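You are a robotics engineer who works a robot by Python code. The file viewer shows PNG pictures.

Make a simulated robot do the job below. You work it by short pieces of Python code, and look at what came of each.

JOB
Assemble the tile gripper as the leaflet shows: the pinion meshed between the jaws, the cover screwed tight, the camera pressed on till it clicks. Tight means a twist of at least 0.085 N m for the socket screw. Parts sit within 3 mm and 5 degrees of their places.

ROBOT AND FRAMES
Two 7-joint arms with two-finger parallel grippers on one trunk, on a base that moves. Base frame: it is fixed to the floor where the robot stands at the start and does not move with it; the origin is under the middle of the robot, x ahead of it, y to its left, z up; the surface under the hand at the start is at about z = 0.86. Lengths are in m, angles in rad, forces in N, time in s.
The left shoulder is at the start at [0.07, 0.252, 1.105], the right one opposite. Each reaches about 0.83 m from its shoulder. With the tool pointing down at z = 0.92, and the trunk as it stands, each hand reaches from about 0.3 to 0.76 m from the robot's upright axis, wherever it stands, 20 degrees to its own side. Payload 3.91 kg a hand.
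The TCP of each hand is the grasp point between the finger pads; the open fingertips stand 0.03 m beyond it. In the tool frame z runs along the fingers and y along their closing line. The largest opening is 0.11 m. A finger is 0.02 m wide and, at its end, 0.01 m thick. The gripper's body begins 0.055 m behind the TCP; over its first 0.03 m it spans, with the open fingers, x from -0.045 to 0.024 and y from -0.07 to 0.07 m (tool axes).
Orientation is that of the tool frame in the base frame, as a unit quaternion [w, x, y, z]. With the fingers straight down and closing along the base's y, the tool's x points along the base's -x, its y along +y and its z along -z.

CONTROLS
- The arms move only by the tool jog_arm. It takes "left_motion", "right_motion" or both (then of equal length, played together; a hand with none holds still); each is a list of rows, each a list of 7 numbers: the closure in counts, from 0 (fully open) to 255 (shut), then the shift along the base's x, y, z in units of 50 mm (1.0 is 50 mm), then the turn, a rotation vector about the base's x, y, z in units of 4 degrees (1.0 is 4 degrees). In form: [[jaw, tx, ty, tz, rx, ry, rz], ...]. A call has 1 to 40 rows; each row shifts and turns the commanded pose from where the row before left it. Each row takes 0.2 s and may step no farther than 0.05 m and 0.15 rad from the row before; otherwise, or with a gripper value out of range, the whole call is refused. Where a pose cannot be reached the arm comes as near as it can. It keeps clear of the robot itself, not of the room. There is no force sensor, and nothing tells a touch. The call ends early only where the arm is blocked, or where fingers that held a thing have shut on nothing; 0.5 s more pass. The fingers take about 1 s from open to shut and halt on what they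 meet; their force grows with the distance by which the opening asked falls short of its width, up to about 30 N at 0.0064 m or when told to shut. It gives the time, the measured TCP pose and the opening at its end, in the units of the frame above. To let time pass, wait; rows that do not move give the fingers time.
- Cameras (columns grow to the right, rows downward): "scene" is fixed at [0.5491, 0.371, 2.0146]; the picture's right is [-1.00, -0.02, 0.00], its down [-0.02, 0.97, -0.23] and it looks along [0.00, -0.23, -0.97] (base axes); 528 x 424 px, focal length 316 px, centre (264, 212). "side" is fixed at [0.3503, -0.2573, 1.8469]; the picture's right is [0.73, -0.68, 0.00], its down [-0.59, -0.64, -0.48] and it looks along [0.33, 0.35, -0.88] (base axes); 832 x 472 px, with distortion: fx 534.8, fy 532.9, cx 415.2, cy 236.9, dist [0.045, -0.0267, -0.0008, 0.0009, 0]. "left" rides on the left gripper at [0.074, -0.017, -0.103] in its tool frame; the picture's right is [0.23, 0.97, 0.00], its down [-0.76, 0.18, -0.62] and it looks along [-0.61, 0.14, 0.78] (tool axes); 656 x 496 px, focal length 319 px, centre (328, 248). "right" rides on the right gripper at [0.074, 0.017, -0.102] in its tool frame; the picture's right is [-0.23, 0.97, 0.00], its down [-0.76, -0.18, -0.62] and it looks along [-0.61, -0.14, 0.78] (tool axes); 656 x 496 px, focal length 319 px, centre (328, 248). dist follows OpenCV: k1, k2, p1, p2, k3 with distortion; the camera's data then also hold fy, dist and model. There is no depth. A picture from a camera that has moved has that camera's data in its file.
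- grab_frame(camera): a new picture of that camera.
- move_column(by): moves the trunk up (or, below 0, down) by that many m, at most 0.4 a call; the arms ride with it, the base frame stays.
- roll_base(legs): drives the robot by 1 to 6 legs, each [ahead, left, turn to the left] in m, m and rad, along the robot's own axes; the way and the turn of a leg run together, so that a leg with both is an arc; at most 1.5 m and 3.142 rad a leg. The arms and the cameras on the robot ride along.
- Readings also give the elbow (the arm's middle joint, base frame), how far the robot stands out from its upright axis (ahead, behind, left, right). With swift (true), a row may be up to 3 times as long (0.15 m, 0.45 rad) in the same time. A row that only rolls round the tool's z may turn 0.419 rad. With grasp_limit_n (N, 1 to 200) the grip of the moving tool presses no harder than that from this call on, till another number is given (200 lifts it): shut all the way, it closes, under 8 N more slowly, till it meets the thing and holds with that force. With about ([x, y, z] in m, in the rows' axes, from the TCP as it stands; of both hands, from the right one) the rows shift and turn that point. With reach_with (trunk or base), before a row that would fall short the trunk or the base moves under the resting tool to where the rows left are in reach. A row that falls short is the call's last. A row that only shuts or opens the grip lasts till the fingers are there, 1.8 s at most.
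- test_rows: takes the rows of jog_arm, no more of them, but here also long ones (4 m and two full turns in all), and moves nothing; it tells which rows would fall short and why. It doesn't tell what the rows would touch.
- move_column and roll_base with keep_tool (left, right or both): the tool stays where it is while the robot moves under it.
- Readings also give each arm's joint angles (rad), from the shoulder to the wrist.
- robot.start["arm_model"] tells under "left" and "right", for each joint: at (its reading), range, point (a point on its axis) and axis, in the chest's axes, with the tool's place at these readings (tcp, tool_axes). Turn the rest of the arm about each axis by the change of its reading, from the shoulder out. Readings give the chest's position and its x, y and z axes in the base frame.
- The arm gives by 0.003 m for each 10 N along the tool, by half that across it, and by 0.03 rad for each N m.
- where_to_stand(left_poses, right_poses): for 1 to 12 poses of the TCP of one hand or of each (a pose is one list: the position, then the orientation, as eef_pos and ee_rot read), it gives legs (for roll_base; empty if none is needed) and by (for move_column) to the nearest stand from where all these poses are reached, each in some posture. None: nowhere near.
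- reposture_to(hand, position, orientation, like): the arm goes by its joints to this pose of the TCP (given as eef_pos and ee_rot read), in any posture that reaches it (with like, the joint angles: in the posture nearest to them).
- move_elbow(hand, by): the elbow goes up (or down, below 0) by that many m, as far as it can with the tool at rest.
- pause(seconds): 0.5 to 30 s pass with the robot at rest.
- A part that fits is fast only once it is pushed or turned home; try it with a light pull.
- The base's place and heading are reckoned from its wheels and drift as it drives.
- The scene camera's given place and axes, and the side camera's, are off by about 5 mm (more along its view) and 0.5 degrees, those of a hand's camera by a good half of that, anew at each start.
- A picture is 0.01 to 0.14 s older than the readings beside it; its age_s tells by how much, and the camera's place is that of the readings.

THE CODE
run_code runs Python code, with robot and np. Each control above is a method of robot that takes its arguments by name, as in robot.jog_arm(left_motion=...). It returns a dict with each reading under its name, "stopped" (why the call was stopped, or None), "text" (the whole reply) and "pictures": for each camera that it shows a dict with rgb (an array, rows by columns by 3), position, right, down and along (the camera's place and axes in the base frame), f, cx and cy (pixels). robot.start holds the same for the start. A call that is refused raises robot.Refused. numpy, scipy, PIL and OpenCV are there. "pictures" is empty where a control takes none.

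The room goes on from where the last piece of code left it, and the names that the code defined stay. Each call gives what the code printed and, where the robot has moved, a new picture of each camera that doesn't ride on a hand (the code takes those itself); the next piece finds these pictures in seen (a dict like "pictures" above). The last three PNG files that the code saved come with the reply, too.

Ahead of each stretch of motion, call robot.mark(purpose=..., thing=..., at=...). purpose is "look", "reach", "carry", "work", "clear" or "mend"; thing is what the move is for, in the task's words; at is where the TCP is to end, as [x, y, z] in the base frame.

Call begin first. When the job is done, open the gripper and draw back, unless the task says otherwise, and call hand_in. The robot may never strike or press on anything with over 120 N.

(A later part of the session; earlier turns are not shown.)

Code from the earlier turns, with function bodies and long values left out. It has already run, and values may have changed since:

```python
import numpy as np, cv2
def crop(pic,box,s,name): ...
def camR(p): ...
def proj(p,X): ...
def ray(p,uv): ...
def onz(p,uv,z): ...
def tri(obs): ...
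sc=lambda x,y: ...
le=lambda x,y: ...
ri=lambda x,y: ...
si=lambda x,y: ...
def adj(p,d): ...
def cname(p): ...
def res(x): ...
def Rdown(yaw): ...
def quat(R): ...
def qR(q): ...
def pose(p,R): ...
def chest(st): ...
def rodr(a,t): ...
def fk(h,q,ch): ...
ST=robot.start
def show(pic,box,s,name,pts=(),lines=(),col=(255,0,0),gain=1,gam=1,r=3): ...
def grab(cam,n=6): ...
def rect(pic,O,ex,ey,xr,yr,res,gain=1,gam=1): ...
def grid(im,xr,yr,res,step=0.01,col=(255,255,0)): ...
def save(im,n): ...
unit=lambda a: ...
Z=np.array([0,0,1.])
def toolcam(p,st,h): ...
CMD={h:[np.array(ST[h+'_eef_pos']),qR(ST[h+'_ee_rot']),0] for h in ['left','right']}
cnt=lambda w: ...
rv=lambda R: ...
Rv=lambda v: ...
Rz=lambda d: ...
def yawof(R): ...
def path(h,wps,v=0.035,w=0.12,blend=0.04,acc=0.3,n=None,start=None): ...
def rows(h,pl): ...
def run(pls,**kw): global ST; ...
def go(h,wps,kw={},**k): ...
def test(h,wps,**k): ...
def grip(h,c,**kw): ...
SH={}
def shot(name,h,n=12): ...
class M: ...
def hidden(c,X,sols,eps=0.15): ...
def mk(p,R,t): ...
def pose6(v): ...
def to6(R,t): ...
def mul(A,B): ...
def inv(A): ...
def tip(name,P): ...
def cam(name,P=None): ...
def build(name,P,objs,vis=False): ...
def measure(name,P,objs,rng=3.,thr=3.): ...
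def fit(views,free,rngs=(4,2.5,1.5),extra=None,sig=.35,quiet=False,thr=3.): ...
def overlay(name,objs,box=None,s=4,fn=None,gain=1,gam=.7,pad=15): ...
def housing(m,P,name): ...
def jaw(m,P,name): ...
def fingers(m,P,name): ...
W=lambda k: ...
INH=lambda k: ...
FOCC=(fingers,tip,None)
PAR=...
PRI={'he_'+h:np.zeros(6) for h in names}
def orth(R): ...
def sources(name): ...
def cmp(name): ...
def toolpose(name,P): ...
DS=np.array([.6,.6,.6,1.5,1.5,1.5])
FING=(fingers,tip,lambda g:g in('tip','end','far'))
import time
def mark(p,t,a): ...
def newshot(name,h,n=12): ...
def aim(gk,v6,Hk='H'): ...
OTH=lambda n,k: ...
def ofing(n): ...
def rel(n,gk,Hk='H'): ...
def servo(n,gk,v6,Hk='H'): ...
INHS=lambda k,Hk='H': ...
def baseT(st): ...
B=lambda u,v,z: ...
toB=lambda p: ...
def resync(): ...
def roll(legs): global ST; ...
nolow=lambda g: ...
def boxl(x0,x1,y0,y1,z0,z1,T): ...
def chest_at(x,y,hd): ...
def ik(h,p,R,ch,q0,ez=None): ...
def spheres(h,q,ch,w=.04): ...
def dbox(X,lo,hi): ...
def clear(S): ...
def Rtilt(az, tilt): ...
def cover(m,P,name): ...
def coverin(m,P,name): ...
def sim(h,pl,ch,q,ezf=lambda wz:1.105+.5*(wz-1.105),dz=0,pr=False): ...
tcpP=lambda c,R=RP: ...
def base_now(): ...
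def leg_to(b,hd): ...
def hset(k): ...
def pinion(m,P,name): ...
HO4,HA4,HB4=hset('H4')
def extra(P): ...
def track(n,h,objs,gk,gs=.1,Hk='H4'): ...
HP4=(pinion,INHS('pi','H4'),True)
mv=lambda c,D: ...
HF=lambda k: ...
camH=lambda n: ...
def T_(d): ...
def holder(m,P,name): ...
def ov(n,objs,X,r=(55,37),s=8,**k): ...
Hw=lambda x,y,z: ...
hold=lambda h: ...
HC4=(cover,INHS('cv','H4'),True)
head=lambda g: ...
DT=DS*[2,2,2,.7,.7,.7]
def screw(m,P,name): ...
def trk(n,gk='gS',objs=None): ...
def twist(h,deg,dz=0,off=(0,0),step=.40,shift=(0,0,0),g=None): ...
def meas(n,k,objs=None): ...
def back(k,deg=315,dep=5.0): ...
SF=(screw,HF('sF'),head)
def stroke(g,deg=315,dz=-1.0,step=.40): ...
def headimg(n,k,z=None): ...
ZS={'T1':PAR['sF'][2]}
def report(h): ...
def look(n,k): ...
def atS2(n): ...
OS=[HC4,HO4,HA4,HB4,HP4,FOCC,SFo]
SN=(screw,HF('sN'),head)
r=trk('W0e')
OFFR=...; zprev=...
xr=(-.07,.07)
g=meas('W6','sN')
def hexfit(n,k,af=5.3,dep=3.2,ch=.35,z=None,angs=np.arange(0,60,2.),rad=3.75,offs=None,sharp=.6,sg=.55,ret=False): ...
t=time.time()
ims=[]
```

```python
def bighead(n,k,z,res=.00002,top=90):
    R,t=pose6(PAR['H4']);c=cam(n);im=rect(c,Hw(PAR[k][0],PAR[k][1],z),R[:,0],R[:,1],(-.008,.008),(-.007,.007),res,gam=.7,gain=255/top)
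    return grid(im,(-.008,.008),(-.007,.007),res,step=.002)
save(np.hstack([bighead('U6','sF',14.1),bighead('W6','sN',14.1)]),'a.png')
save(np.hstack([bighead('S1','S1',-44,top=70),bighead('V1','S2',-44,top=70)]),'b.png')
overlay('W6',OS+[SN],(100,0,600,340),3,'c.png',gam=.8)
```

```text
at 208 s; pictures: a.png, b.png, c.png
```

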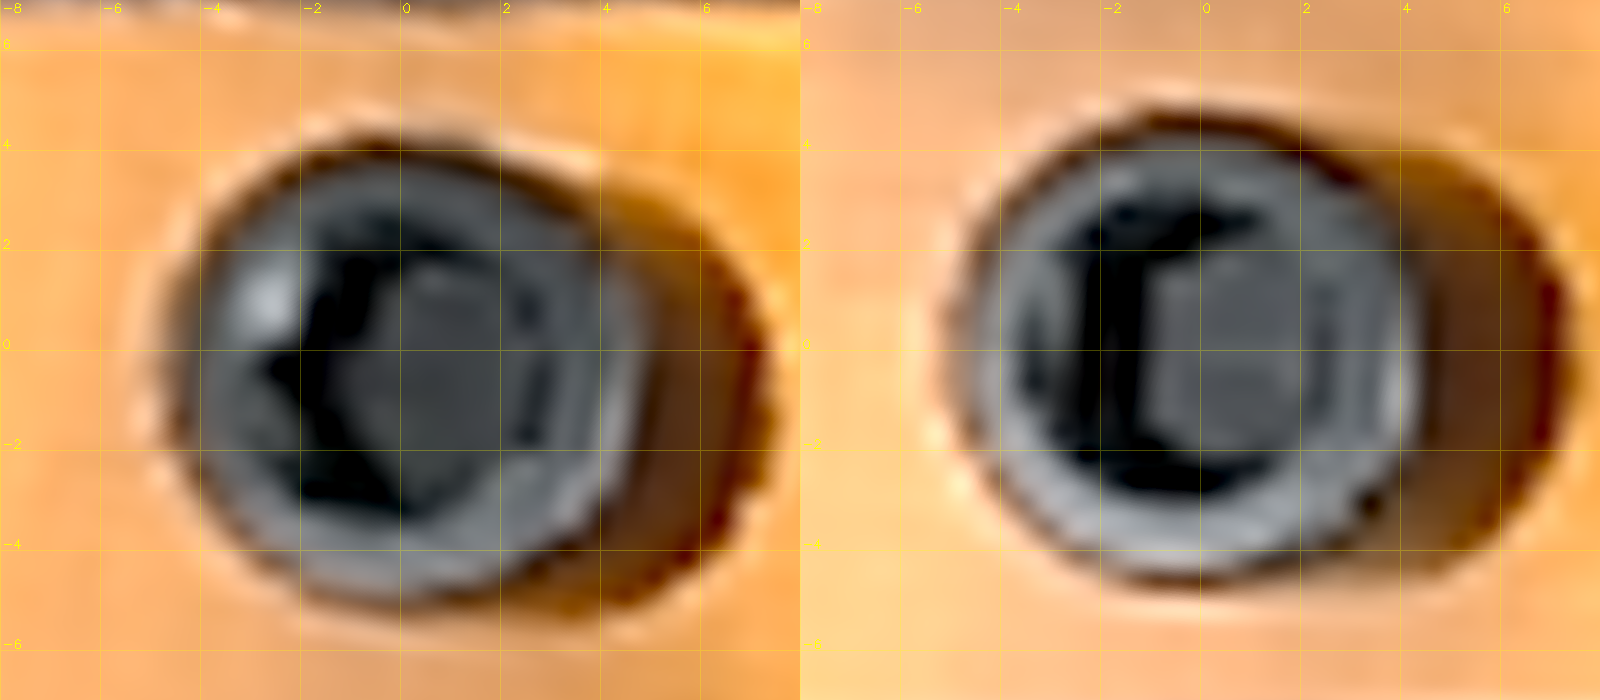

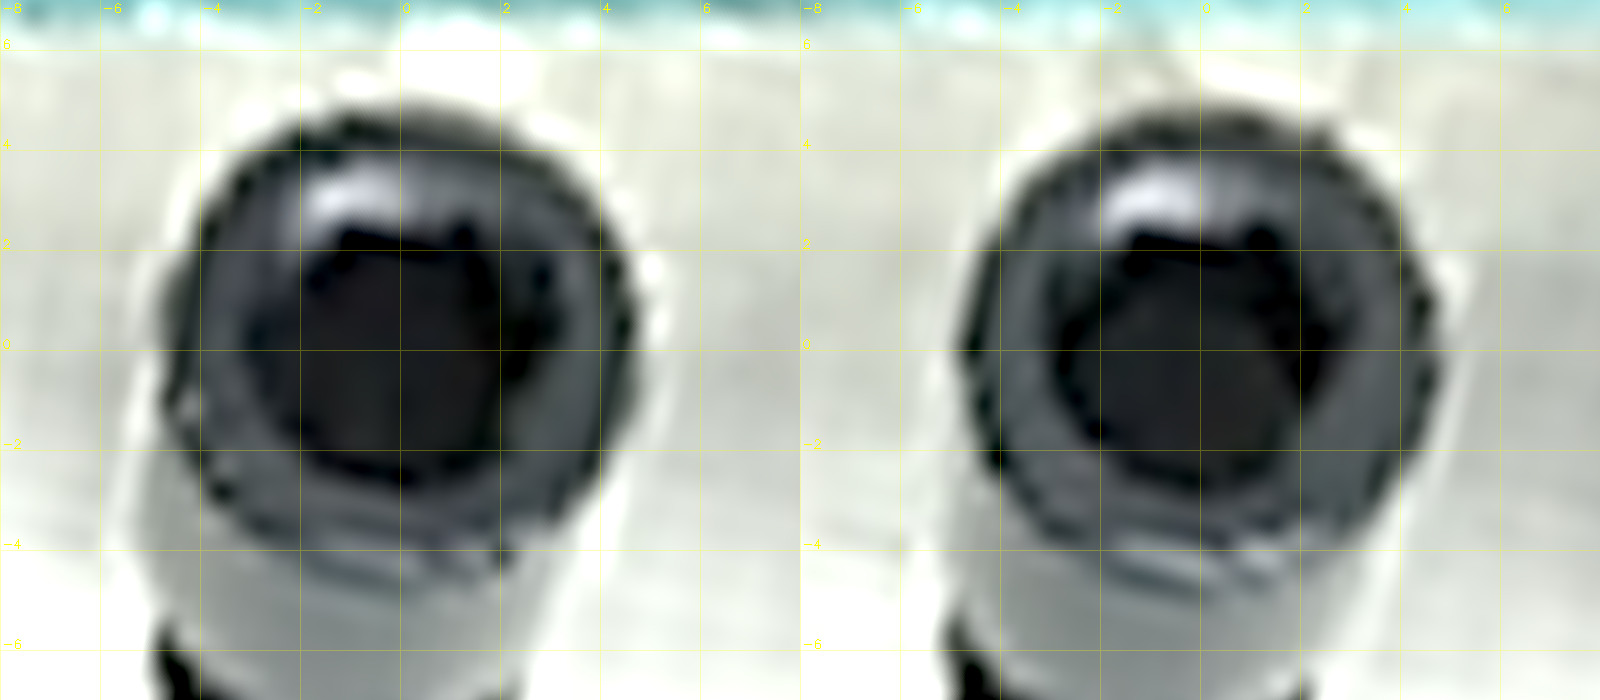

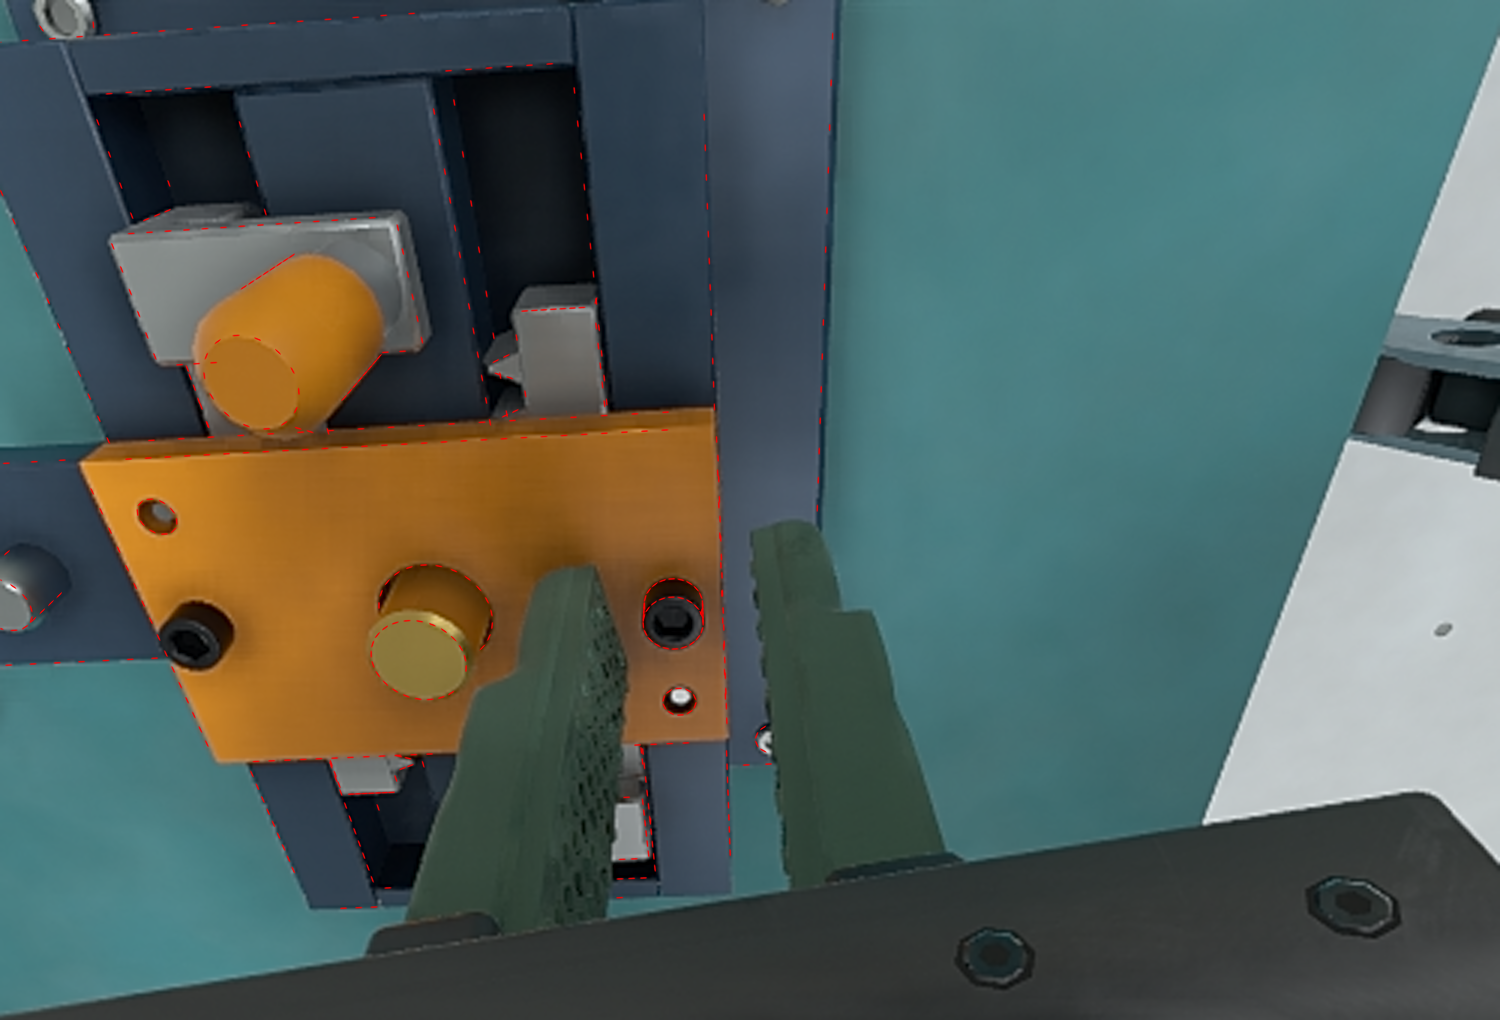

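```python
PAR['sF'][2]=14.4;PAR['sN'][2]=14.5
OB=[HC4,HO4,HA4,HB4,HP4,FOCC]
vs={'U6':OB+[SF],'W6':OB+[SF,SN],'W5':OB+[SF],'W3':OB+[SF],'U2':OB,'U1':OB}
fr={'cv':[.5,.5,.3,0,0,.3],'sF':[.1,.1,1,0,0,0],'sN':[.1,.1,1,0,0,0],'jA':[.5,.2,0,0,0,.1],'jB':[.5,.2,0,0,0,.1],'pi':[.3,.3,.3,0,0,0]};fr.update({'d_'+n:DT for n in vs});PAR['cv'][3:5]=0;PAR['ct']=7.9
fit(vs,fr,(2,1.5,1.2))
def hexfit(n,k,af=4.7,dep=3.5,rc=3.3,z=None,angs=np.arange(0,60,2.),rad=3.5,offs=None,sharp=.6,sg=.5):
    c=camH(n);z=ZS.get(n,PAR[k][2]) if z is None else z;C=np.array([PAR[k][0],PAR[k][1],z]);uv=proj(c,C/1e3)[0];x0,y0=(uv-12).astype(int);S=4;N=24
    gx,gy=np.meshgrid(x0+(np.arange(N*S)+.5)/S,y0+(np.arange(N*S)+.5)/S)
    D=np.stack([(gx-c['cx'])/c['f'],(gy-c['cy'])/c['f'],np.ones_like(gx)],-1)@camR(c).T;D=D/-D[...,2:]
    o=c['position']*1e3;Q=o[:2]+D[...,:2]*(o[2]-z)-C[:2];D=D[...,:2]
    I=SH[n]['rgbf'][y0:y0+N,x0:x0+N]@np.array([.3,.59,.11]);ds=lambda A:A.reshape(N,S,N,S).mean((1,3))
    msk=np.hypot(ds(Q[...,0]),ds(Q[...,1]))<rad
    def cost(a,dx,dy,full=False):
        q=Q-[dx,dy];t=np.radians(a+60*np.arange(6));Nn=np.c_[np.cos(t),np.sin(t)]
        d0=q@Nn.T;dd=D@Nn.T;top=np.hypot(q[...,0],q[...,1])>rc;tc=0*gx
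        for it in range(5): tc=rc-np.linalg.norm(q+D*tc[...,None],axis=-1)
        cone=((d0+dd*tc[...,None]).max(-1)>af/2)&~top
        with np.errstate(all='ignore'): tw=np.where(dd>0,(af/2-d0)/dd,np.inf)
        ins=~top&~cone;wall=ins&(tw.min(-1)<dep);az=np.arctan2(q[...,1],q[...,0])
        Bs=[top,ins&~wall]+[wall&(tw.argmin(-1)==j) for j in range(6)]+[cone*np.maximum(0,1-np.abs((az-j*np.pi/5+np.pi)%(2*np.pi)-np.pi)/(np.pi/5)) for j in range(10)]+[wall,cone]
        A=[]
        for b in Bs:
            b=cv2.GaussianBlur(ds(b.astype(np.float32)),(0,0),sg);A.append((b+sharp*(b-cv2.GaussianBlur(b,(0,0),1.2)))[msk])
        A=np.array(A).T;y=I[msk];m=y.mean();w=np.linalg.solve(A.T@A+.05*np.eye(len(Bs)),A.T@(y-m))
        if full: o=I.copy();o[msk]=A@w+m;return o
        return np.sqrt((((A@w+m-y)**2).sum()+.05*(w**2).sum())/len(y))
    offs=offs or [(a,b) for a in(-.2,0,.2) for b in(-.2,0,.2)]
    E=np.array([[cost(a,*o_) for o_ in offs] for a in angs]);i,j=np.unravel_index(E.argmin(),E.shape)
    return angs[i],offs[j],E.min(1),np.vstack([I,cost(angs[i],*offs[j],True)])
ZS['U6']=PAR['sF'][2];ZS['W6']=PAR['sN'][2]
for af in(4.4,4.7,5.):
    for dep in(3,3.8):
        print(af,dep,[(lambda r:(r[0],r[1],round(r[2].min(),2)))(hexfit(n,k,af,dep,angs=np.arange(a0-12,a0+13,3.))) for n,k,a0 in[('U6','sF',35),('W6','sN',0),('V1','S2',25)]])
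ims=[]
for n in ZS:
    a,o_,E,im=hexfit(n,'sN' if n[0]=='W' else 'sF');print(n,a,o_,'%.2f %.2f'%(E.min(),E.max()));ims.append(im)
save(cv2.resize((255*(np.hstack(ims)/70).clip(0,1)**.7).astype(np.uint8),None,fx=6,fy=6,interpolation=cv2.INTER_CUBIC),'a.png')
```

```text
U6 n 502 med|r| 0.22; W6 n 536 med|r| 0.27; W5 n 410 med|r| 0.24; W3 n 408 med|r| 0.23; U2 n 347 med|r| 0.26; U1 n 388 med|r| 0.25; 
   cv [-0.28  0.11  8.21  0.    0.    0.05] +- [0.03 0.03 0.05 0.04]
   sF [-0.05 37.94 14.01  0.    0.    0.  ] +- [0.06 0.06 0.14]
   sN [  0.01 -38.03  14.67   0.     0.     0.  ] +- [0.1  0.07 0.26]
   jA [-49.25   0.01   0.05   0.     0.     0.05] +- [0.04 0.06 0.05]
   jB [  48.05    0.19    0.03    0.      0.   -179.92] +- [0.03 0.04 0.05]
   pi [-0.27  0.04 -0.68  0.    0.   91.28] +- [0.08 0.06 0.11]
   d_U6 [ 0.66  0.17  0.36 -0.47 -0.88 -0.22] +- [0.05 0.05 0.08 0.69 0.68 0.51]
   d_W6 [ 0.98 -0.2   0.54  0.25  0.49 -0.25] +- [0.04 0.05 0.08 0.69 0.66 0.51]
   d_W5 [ 0.12  0.17  0.46 -0.9   0.24  0.59] +- [0.06 0.06 0.08 0.65 0.71 0.6 ]
   d_W3 [ 0.17 -0.46  0.13 -0.88  0.05  1.43] +- [0.06 0.06 0.08 0.62 0.71 0.59]
   d_U2 [ 0.98  0.26 -0.18  0.32  0.36 -0.68] +- [0.06 0.05 0.08 0.71 0.91 0.58]
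   d_U1 [ 0.36  0.88 -0.05  0.2  -0.92  1.64] +- [0.06 0.06 0.09 0.65 0.76 0.59]

4.4 3 [(np.float64(23.0), (-0.2, 0.2), np.float64(5.84)), (np.float64(-3.0), (0, 0), np.float64(4.79)), (np.float64(13.0), (-0.2, 0.2), np.float64(6.89))]
4.4 3.8 [(np.float64(23.0), (-0.2, 0.2), np.float64(6.16)), (np.float64(0.0), (0, 0), np.float64(5.82)), (np.float64(13.0), (-0.2, 0.2), np.float64(6.92))]
4.7 3 [(np.float64(47.0), (-0.2, 0), np.float64(4.37)), (np.float64(-3.0), (0, 0), np.float64(4.2)), (np.float64(13.0), (-0.2, 0.2), np.float64(5.49))]
4.7 3.8 [(np.float64(47.0), (-0.2, 0), np.float64(4.76)), (np.float64(-3.0), (0, 0.2), np.float64(5.2)), (np.float64(13.0), (-0.2, 0.2), np.float64(5.54))]
5.0 3 [(np.float64(38.0), (-0.2, 0), np.float64(3.65)), (np.float64(-3.0), (0, 0), np.float64(3.76)), (np.float64(16.0), (-0.2, 0.2), np.float64(3.34))]
5.0 3.8 [(np.float64(38.0), (-0.2, 0), np.float64(3.69)), (np.float64(-3.0), (0, 0), np.float64(4.17)), (np.float64(16.0), (-0.2, 0.2), np.float64(3.4))]
T1 52.0 (-0.2, 0.2) 4.69 4.97
T2 40.0 (-0.2, 0.2) 3.46 3.71
T3 46.0 (-0.2, 0.2) 4.47 5.17
T4 48.0 (-0.2, 0.2) 3.20 3.96
T5 36.0 (-0.2, 0.2) 3.90 4.23
U6 54.0 (-0.2, 0) 4.45 5.15
W1 36.0 (0, 0) 1.80 1.84
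W2 56.0 (-0.2, 0) 2.69 2.90
W3 36.0 (-0.2, 0) 2.02 2.16
W4 34.0 (-0.2, 0) 3.82 4.30
W5 26.0 (-0.2, 0) 3.33 3.82
W6 58.0 (0, 0) 4.73 5.13
at 208 s; pictures: a.png
```

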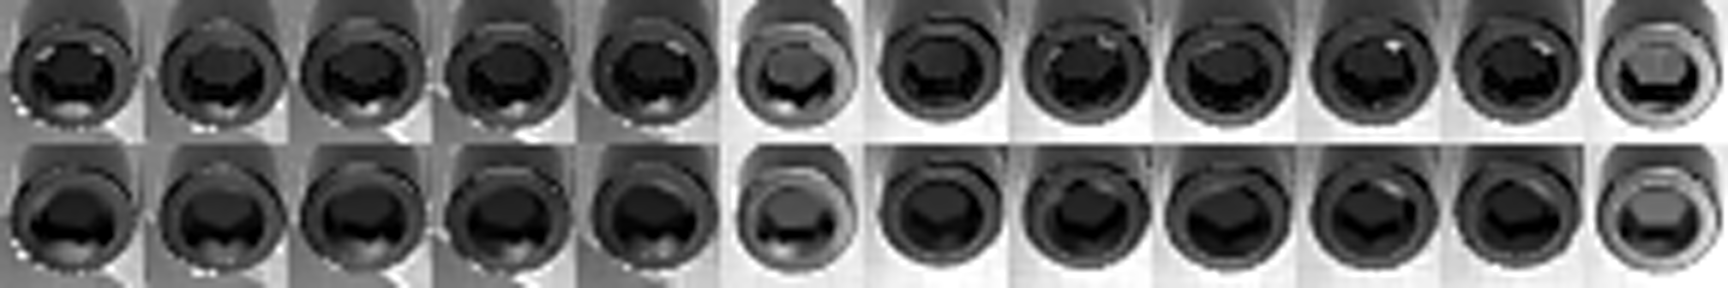

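```python
ZS['U6']=14.35;ZS['W6']=14.5
for af in(5.,5.3,5.6):
  for rc in(3.3,3.7):
    for dep in(3.2,):
        print(af,rc,dep,[(lambda r:(float(r[0]),r[1],float(round(r[2].min(),2))))(hexfit(n,k,af,dep,rc,angs=np.arange(a0-9,a0+10,3.))) for n,k,a0 in[('U6','sF',35),('W6','sN',-3),('V1','S2',19)]])
def key(m,P,name):  # origin where the arms' axes cross; long arm +x, short arm -z
    r=P['kaf']/np.sqrt(3);L=P['kL'];S=P['kS'];a=np.arange(6)*np.pi/3;c,s=r*np.cos(a),r*np.sin(a);b=a+np.pi/6
    for i in range(6):
        m.seg((10,s[i],c[i]),(L,s[i],c[i]),20,'long',.03);m.seg((c[i],s[i],-10),(c[i],s[i],-S),8,'short')
    m.poly([(L,s[i],c[i]) for i in range(6)],2,'lend');m.poly([(c[i],s[i],-S) for i in range(6)],2,'send')
    m.sol.append((np.r_[np.c_[0*b,np.sin(b),np.cos(b)],[[1,0,0],[-1,0,0]]],np.r_[[P['kaf']/2]*6,L,0]))
    m.sol.append((np.r_[np.c_[np.cos(b),np.sin(b),0*b],[[0,0,1],[0,0,-1]]],np.r_[[P['kaf']/2]*6,0,S]))
LAY=(Rv([-np.pi/2,0,0]),np.zeros(3))   # key lying flat: short arm along -y
KW=lambda k:(lambda name,P:mul(pose6(P[k]),LAY))
PAR.update(kaf=4.6,kL=91.,kS=32.,KT=np.array([329.3,475.0,861.2,0,0,135.3]))
KT=(key,KW('KT'),True)
fit({'P5l':[KT]},{'KT':[2,2,0,0,0,2],'kaf':.3,'kL':1,'kS':1},(2,1.5,1.2))
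overlay('P5l',[KT],(340,0,450,155),7,'a.png',gam=.6)
```

```text
5.0 3.3 3.2 [(32.0, (-0.2, 0), 3.41), (0.0, (0, 0.2), 3.94), (16.0, (-0.2, 0.2), 3.37)]
5.0 3.7 3.2 [(35.0, (-0.2, 0.2), 4.39), (3.0, (0, 0.2), 6.14), (13.0, (0, 0.2), 5.08)]
5.3 3.3 3.2 [(29.0, (0, -0.2), 3.44), (-6.0, (0, 0), 3.97), (19.0, (-0.2, 0.2), 2.71)]
5.3 3.7 3.2 [(26.0, (-0.2, -0.2), 4.19), (0.0, (0, 0.2), 5.19), (16.0, (-0.2, 0.2), 3.25)]
5.6 3.3 3.2 [(32.0, (0.2, -0.2), 3.96), (-3.0, (0.2, 0), 4.68), (22.0, (-0.2, 0), 3.87)]
5.6 3.7 3.2 [(38.0, (0.2, 0.2), 4.33), (0.0, (0.2, 0.2), 4.92), (28.0, (0, 0.2), 3.14)]
P5l n 127 med|r| 0.17; 
   KT [328.98 474.3  861.2    0.     0.   135.19] +- [0.17 0.11 0.15]
   kaf 4.8 +- [0.11];   kL 91.95 +- [0.18];   kS 32.6 +- [0.32];
at 208 s; pictures: a.png
```

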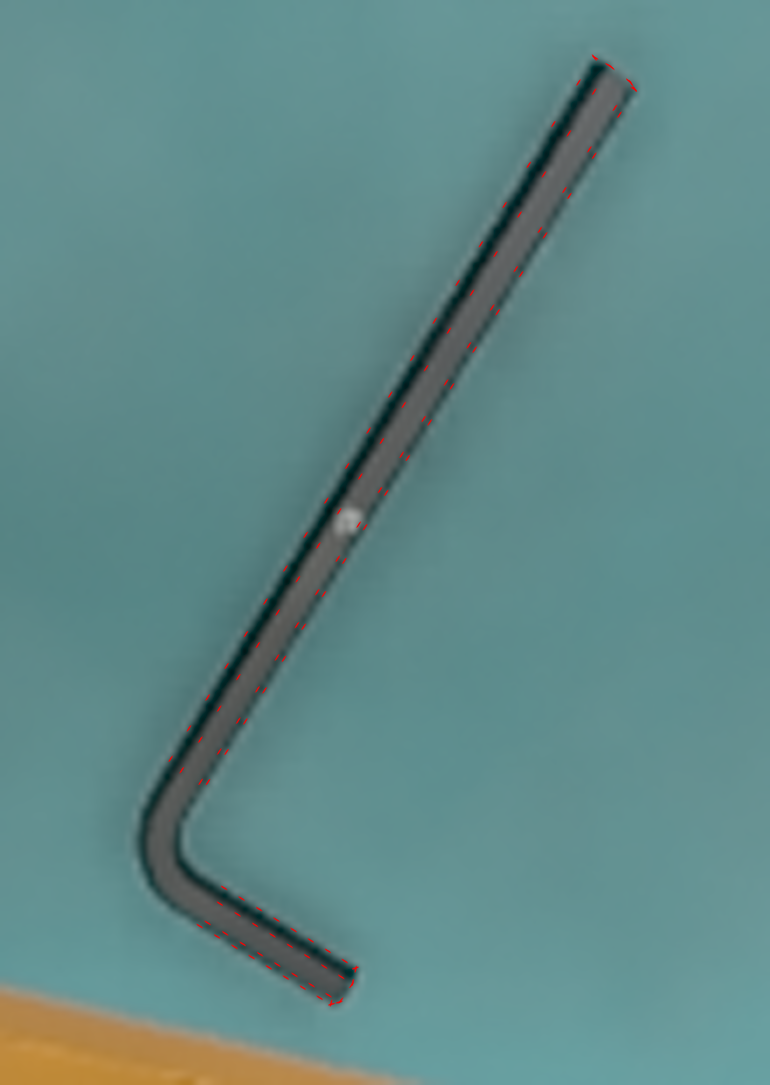

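```python
RK,tK=pose6(PAR['KT']);RKg=Rdown(PAR['KT'][5]-180);gK=tK+RK@[.065,0,0];gK[2]=.8592+.03
RH=pose6(PAR['H4'])[0];Hx,Hy=RH[:,0],RH[:,1]
RLh=Rz(-3)@np.array([-Hy,-Z,Hx]).T
bend=Hw(0,-38,100);pLh=bend+RLh@[.065,0,-.028]
wl1=[(gK+[0,0,.045],RKg,cnt(.022))]
wl2=[(gK,RKg),(gK+[0,0,.09],RKg),(pLh-.07*Hx+[0,0,.0],Rv(.85*rv(RLh@RKg.T))@RKg),(pLh,RLh)]
pl=path('left',wl1+wl2,v=.05,w=.2,blend=.03);print(len(pl))
print(robot.test_rows(left_motion=rows('left',pl))['text'])
q=np.array(ST['left_joint angles']);ch=chest(ST)
for p,R,g_ in pl[::2]+pl[-1:]:
    q,e=ik('left',p,R,ch,q,ez=1.11);print(np.round(toB(p),3),np.round(q,2),'%.3f'%e,clear(spheres('left',q,ch,.01))['table'])
```

```text
18
every row is in reach
[0.507 0.265 1.035] [ 2.04  0.91 -1.15  1.93  1.69 -1.94 -0.2 ] 0.000 (145, 28)
[0.474 0.321 0.999] [ 2.04  1.15 -1.26  2.06  1.69 -1.82 -0.25] 0.000 (109, 28)
[0.431 0.396 0.95 ] [ 2.07  1.45 -1.45  2.16  1.63 -1.66 -0.38] 0.000 (60, 28)
[0.417 0.421 0.942] [ 2.11  1.53 -1.52  2.17  1.62 -1.64 -0.43] 0.000 (52, 28)
[0.419 0.363 0.988] [ 2.02  1.41 -1.29  2.1   1.91 -1.71 -0.21] 0.000 (95, 28)
[0.423 0.276 1.   ] [ 2.06  1.31 -1.39  2.06  2.2  -1.5   0.02] 0.000 (106, 28)
[0.427 0.189 1.013] [ 2.09  1.22 -1.53  2.09  2.45 -1.16  0.13] 0.000 (120, 28)
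[0.43  0.102 1.025] [ 2.12  1.1  -1.71  2.15  2.78 -0.72  0.04] 0.000 (119, 26)
[0.431 0.03  1.028] [ 1.81  0.95 -1.49  2.2   2.86 -0.41  0.03] 0.003 (106, 26)
[0.431 0.015 1.028] [ 1.74  0.91 -1.44  2.2   2.86 -0.34  0.03] 0.004 (103, 8)
at 208 s; pictures: scene, side
```

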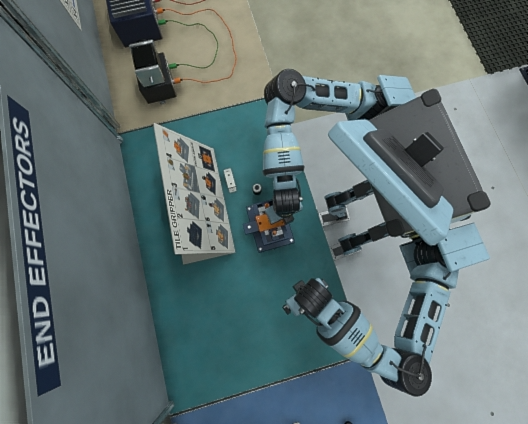

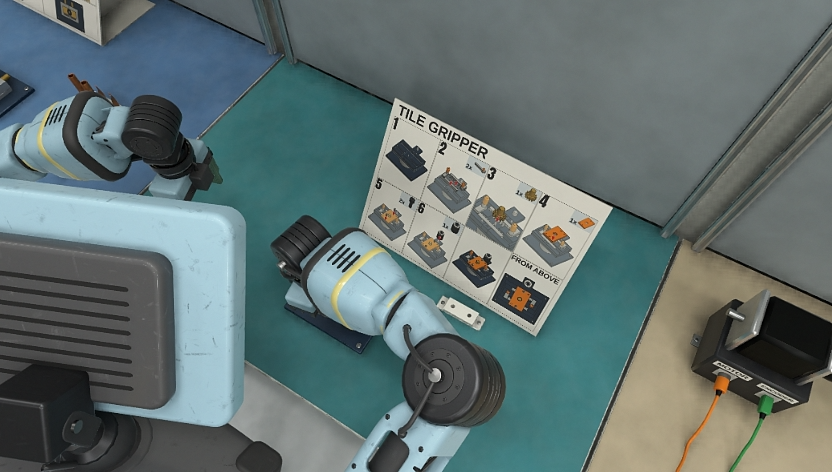

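```python
RLh=Rv(Hy*np.radians(25))@np.array([-Hy,-Z,Hx]).T;print(RH.T@RLh)
bend=Hw(-25,-30,110);pLh=bend+RLh@[.065,0,-.028]
RRh=np.array([Hy,np.cross(RLh[:,1],Hy),RLh[:,1]]).T
pRh=bend+RRh@[-.007,0,-.018];pRpre=pRh-.045*RRh[:,2]
pl=path('left',wl1+[(gK+[0,0,.09],RKg),(pLh,RLh)],v=.05,w=.2,blend=.03);ql=np.array(ST['left_joint angles'])
for p,R,g_ in pl: ql,e=ik('left',p,R,ch,ql,ez=1.12)
qr,e2=ik('right',pRh,RRh,ch,np.array(ST['right_joint angles']),ez=1.22);print(ql,e,qr,e2)
A_=spheres('left',ql,ch,.02);B_=spheres('right',qr,ch,.025);Dm=np.linalg.norm(A_[:,None,:3]-B_[None,:,:3],axis=2)-A_[:,None,3]-B_[None,:,3];print(Dm.min(),np.unravel_index(Dm.argmin(),Dm.shape))
assert Dm.min()>.02
plr=path('right',[(CMD['right'][0]+[0,0,.06],Rz(25)@CMD['right'][1]),(pRpre,RRh,cnt(.024))],w=.14,blend=.03)
pll=path('left',wl1,n=len(plr))
tr=robot.test_rows(left_motion=rows('left',pll),right_motion=rows('right',plr))['text'];print(tr);assert 'every row' in tr
mark('reach','hex key',gK)
run({'left':pll,'right':plr})
newshot('K1','left');newshot('K1r','right')
fit({'K1':[KT,FOCC],'P5l':[KT]},{'KT':[2,2,1,0,0,2],'d_K1':DS*[1,1,1,.7,.7,.7],'d_P5l':DS*[1,1,1,.7,.7,.7],'kaf':.3,'kL':1,'kS':1},(3,2,1.5,1.2))
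overlay('K1',[KT,FING],(200,40,460,330),4,'a.png',gam=.6)
overlay('K1r',OB+[SF,SN],(0,0,656,400),2,'b.png',gam=.8)
```

```text
[[-0.     -0.4226  0.9063]
 [-1.      0.      0.    ]
 [-0.     -0.9063 -0.4226]]
[ 2.1375  0.9296 -1.5562  2.247   2.1109 -0.524   1.0417] 1.959845493927787e-06 [ 2.4597  0.4466 -1.666   1.8193 -1.1231  1.132   1.3344] 1.1021701214823977e-05
0.029611982475915035 (np.int64(16), np.int64(16))
every row is in reach
  left t 210.9 err mm [ 1.5 -0.5  0.1] mrad [ 3.7 -1.5 -3.8] w 0.0214 q7 -0.426 
  right t 210.9 err mm [-2.5 -0.1 -5.4] mrad [ 1.2 -0.1 -0.5] w 0.0239 q7 1.358 
K1 n 118 med|r| 0.09; P5l n 127 med|r| 0.16; 
   KT [329.11 474.28 861.13   0.     0.   135.13] +- [0.56 0.46 0.79 0.1 ]
   d_K1 [-0.17  0.01  0.12 -0.05  0.01  0.03] +- [0.44 0.46 0.46 1.04 1.04 1.  ]
   d_P5l [ 0.16 -0.01 -0.1  -0.04 -0.05 -0.07] +- [0.44 0.46 0.53 1.02 1.02 1.  ]
   kaf 4.93 +- [0.07];   kL 91.91 +- [0.34];   kS 32.64 +- [0.31];
at 211 s; pictures: scene, side, a.png, b.png
```

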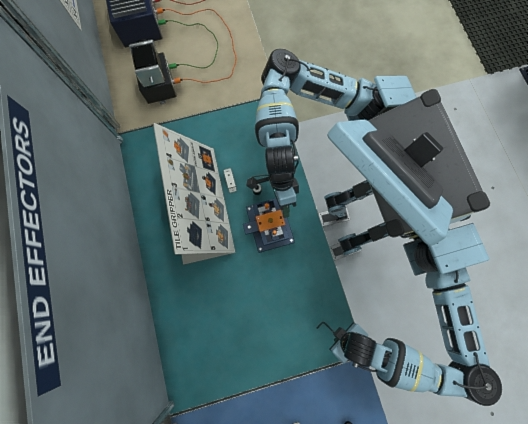

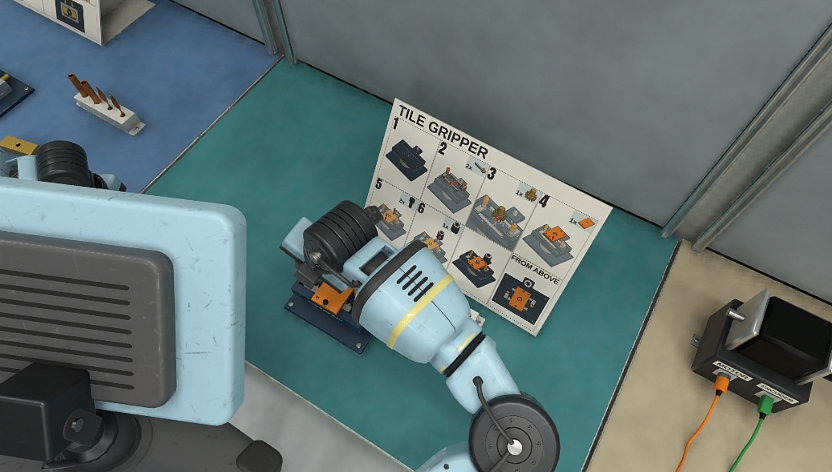

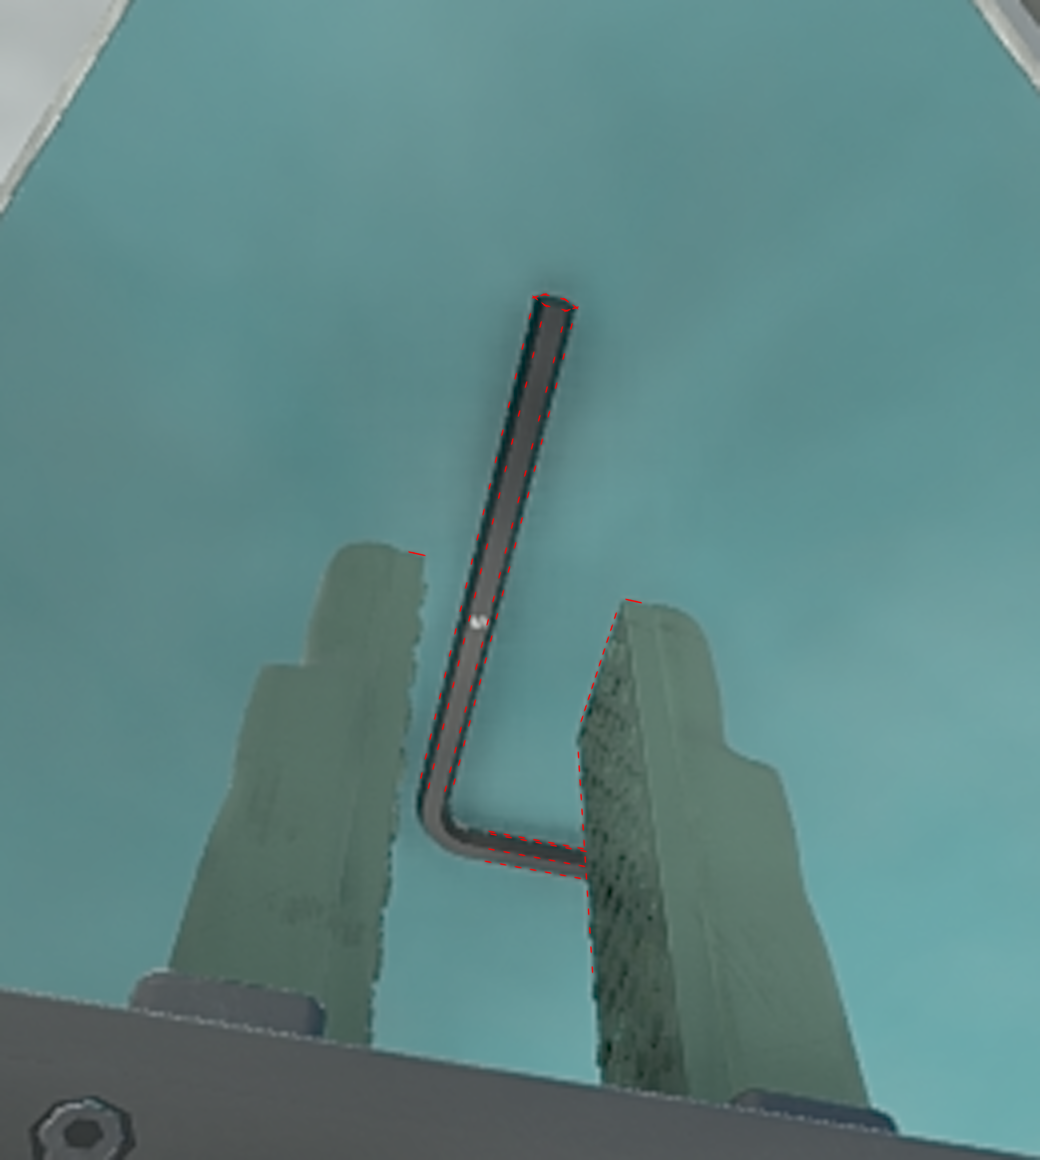

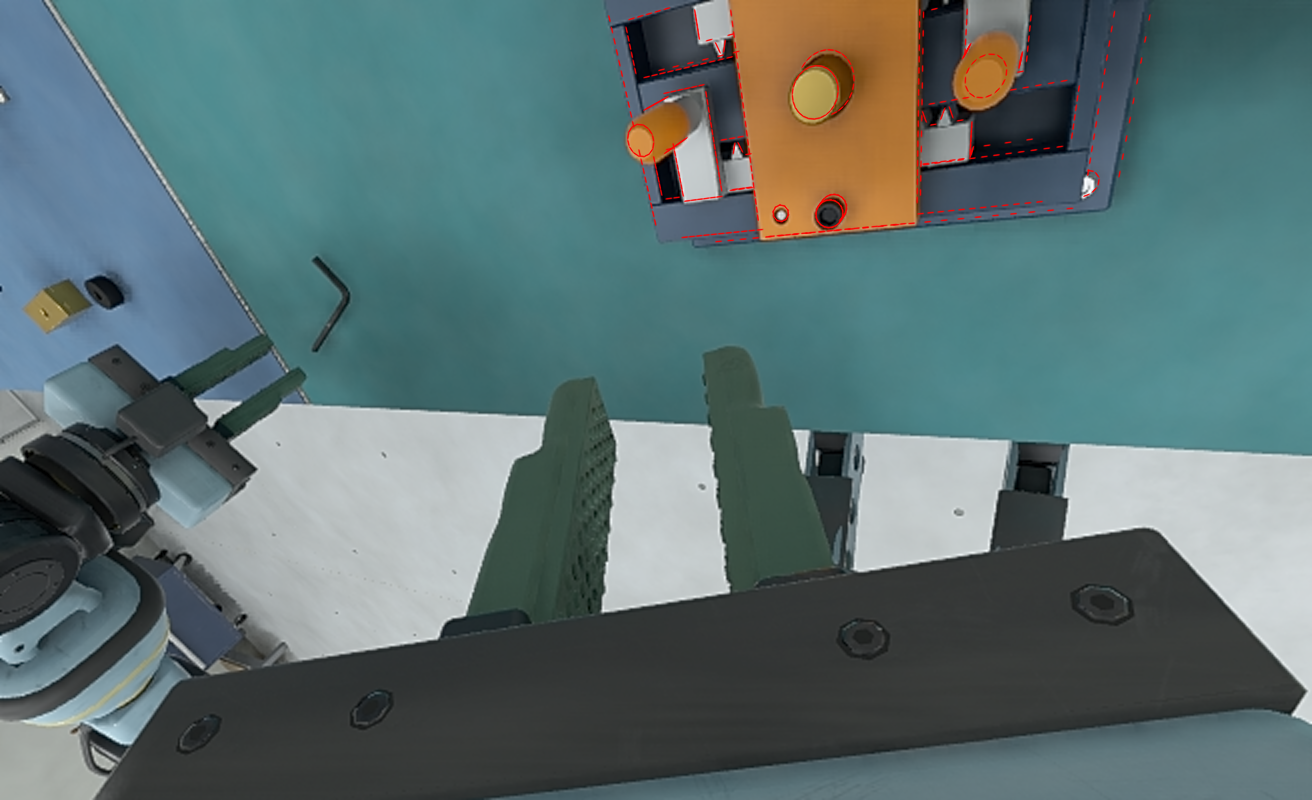

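```python
RK,tK=pose6(PAR['KT']);RKg=Rdown(PAR['KT'][5]-180);gK=tK+RK@[.065,0,0];gK[2]=.8589+.03
off=CMD['left'][0]-toolpose('K1',PAR)[1];print(off)
go('left',[(gK+off,RKg)],v=.015)
newshot('K2','left');PRI['KT']=PAR['KT'].copy();D7=DS*[1,1,1,.7,.7,.7]
fit({'K2':[KT,FOCC],'K1':[KT,FOCC],'P5l':[KT]},{'KT':[2,2,.5,0,0,2],'d_K1':D7,'d_K2':D7,'d_P5l':D7,'kaf':.3,'kL':1,'kS':1},(3,2,1.5,1.2));cmp('K2');PRI.pop('KT')
PAR['gK']=to6(*mul(inv(tip('K2',PAR)),pose6(PAR['KT'])));print(PAR['gK'])
overlay('K2',[KT,FING],(200,40,460,330),3,'a.png',gam=.6)
newshot('K2r','right');show(SH['K2r'],(110,110,210,200),9,'b.png',gam=.6)
```

```text
[-0.0009  0.0007 -0.0002]
  left t 212.3 err mm [ 1.2 -2.   2.2] mrad [ 3.7 -1.5 -2.8] w 0.0214 q7 -0.426 
K2 n 111 med|r| 0.08; K1 n 119 med|r| 0.09; P5l n 127 med|r| 0.16; 
   KT [329.22 474.12 861.27   0.     0.   135.12] +- [0.44 0.38 0.44 0.07]
   d_K1 [-0.05 -0.14  0.25 -0.08 -0.02 -0.02] +- [0.37 0.37 0.4  1.04 1.04 0.96]
   d_K2 [-0.23  0.29 -0.44  0.05  0.09  0.08] +- [0.37 0.36 0.36 1.04 1.04 0.95]
   d_P5l [ 0.27 -0.13 -0.02 -0.1  -0.11 -0.11] +- [0.38 0.4  0.51 1.01 1.01 0.99]
   kaf 4.96 +- [0.05];   kL 91.89 +- [0.25];   kS 32.64 +- [0.29];
K2 cam [284.5 518.6 890.2] [ 0.7 -0.9  2. ]
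K2 tcp [283.4 518.9 890.9] [-0.8  2.1 -0. ]
K2 fk [283.4 519.4 889.7] [ 0.  -1.5 -2.2]
K2 cmd/fit [282.2 520.9 888.7] [-4.5  3.6  2.7]
K2 fit [283.6 519.2 889.8] [0. 0. 0.]
[  64.2007    0.2518    1.4983    0.3311    0.0345 -179.8566]
at 212 s; pictures: scene, side, a.png, b.png
```

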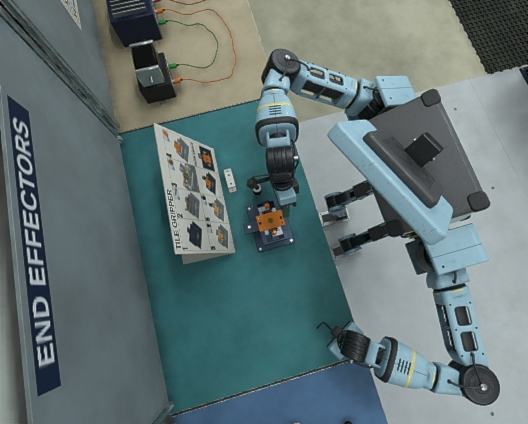

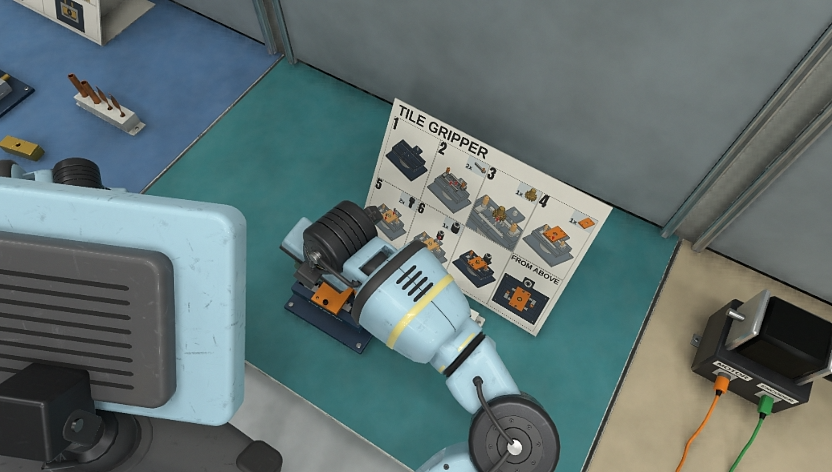

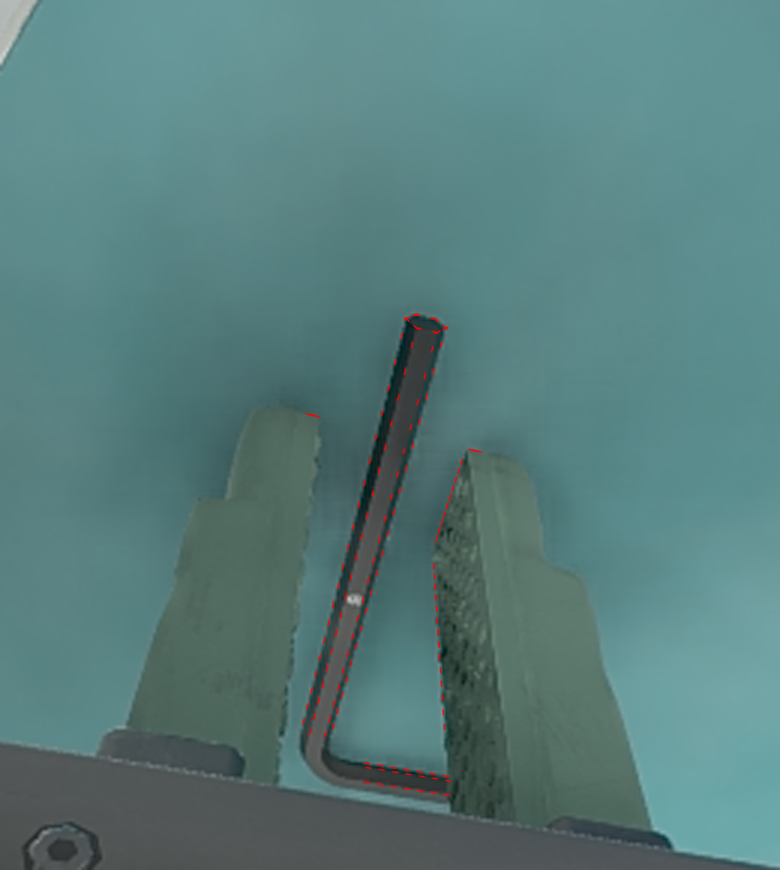

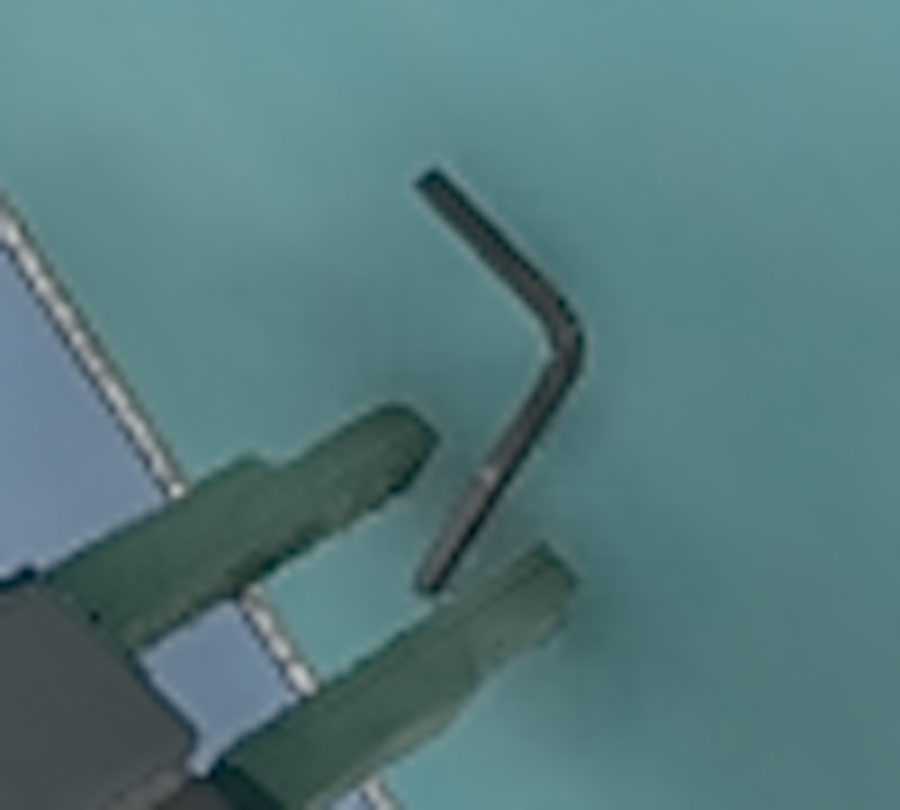

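```python
c=CMD['left'];run({'left':[(c[0]-[0,0,.0009],c[1],c[2]),(c[0]-[0,0,.0009],c[1],255)]})
newshot('K3','left');GKL=(key,lambda name,P:mul(mul(tip(name,P),pose6(P['gK'])),LAY),True)
PAR['gK'][2]+=.5
fit({'K3':[GKL,FOCC]},{'gK':[1,1,.5,3,1,1]},(3,2,1.5));cmp('K3')
assert .003<ST['left_gripper_width']<.007
mark('carry','hex key',pLh)
KPUT=[np.copy(a) for a in CMD['left']]
go('left',[(CMD['left'][0]+[0,0,.025],None)],v=.015)
newshot('K4','left');fit({'K4':[GKL,FOCC]},{'gK':[.5,.5,.3,3,1,1]},(3,2,1.5))
save(np.hstack([overlay(n,[GKL,FING],(250,120,420,330),4,gam=.6) for n in('K3','K4')]),'a.png')
newshot('K4r','right');KO_=lambda n,k:(key,lambda name,P:mul(mul(tip(n,P),pose6(P[k])),LAY),True)
overlay('K4r',[KO_('K4','gK')],(90,110,200,200),9,'b.png',gam=.6)
```

```text
left t 213.0 err mm [ 1.5 -2.1  3.1] mrad [ 4.1  4.8 -2.8] w 0.0046 q7 -0.426 
K3 n 39 med|r| 0.15; 
   gK [  64.06   -0.15    1.99   -0.23    0.29 -179.97] +- [0.41 0.4  0.44 1.51 0.64 0.29]

K3 cam [283.9 518.2 889.7] [-0.2 -0.9 -0. ]
K3 tcp [283.7 518.8 890.9] [ 0.7  0.4 -0.1]
K3 fk [283.2 519.8 889.5] [-0.5  0.5  0.1]
K3 cmd/fit [282.2 520.9 887.8] [-3.4 -4.4  2.6]
K3 fit [283.6 519.  890. ] [0. 0. 0.]
  left t 214.1 err mm [ 0.4 -1.4  1.6] mrad [ 4.1  4.8 -2.8] w 0.0045 q7 -0.428 
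K4 n 43 med|r| 0.11; 
   gK [  64.07   -0.3     1.98   -0.31    0.35 -180.1 ] +- [0.31 0.3  0.28 1.37 0.55 0.22]
at 214 s; pictures: scene, side, a.png, b.png
```

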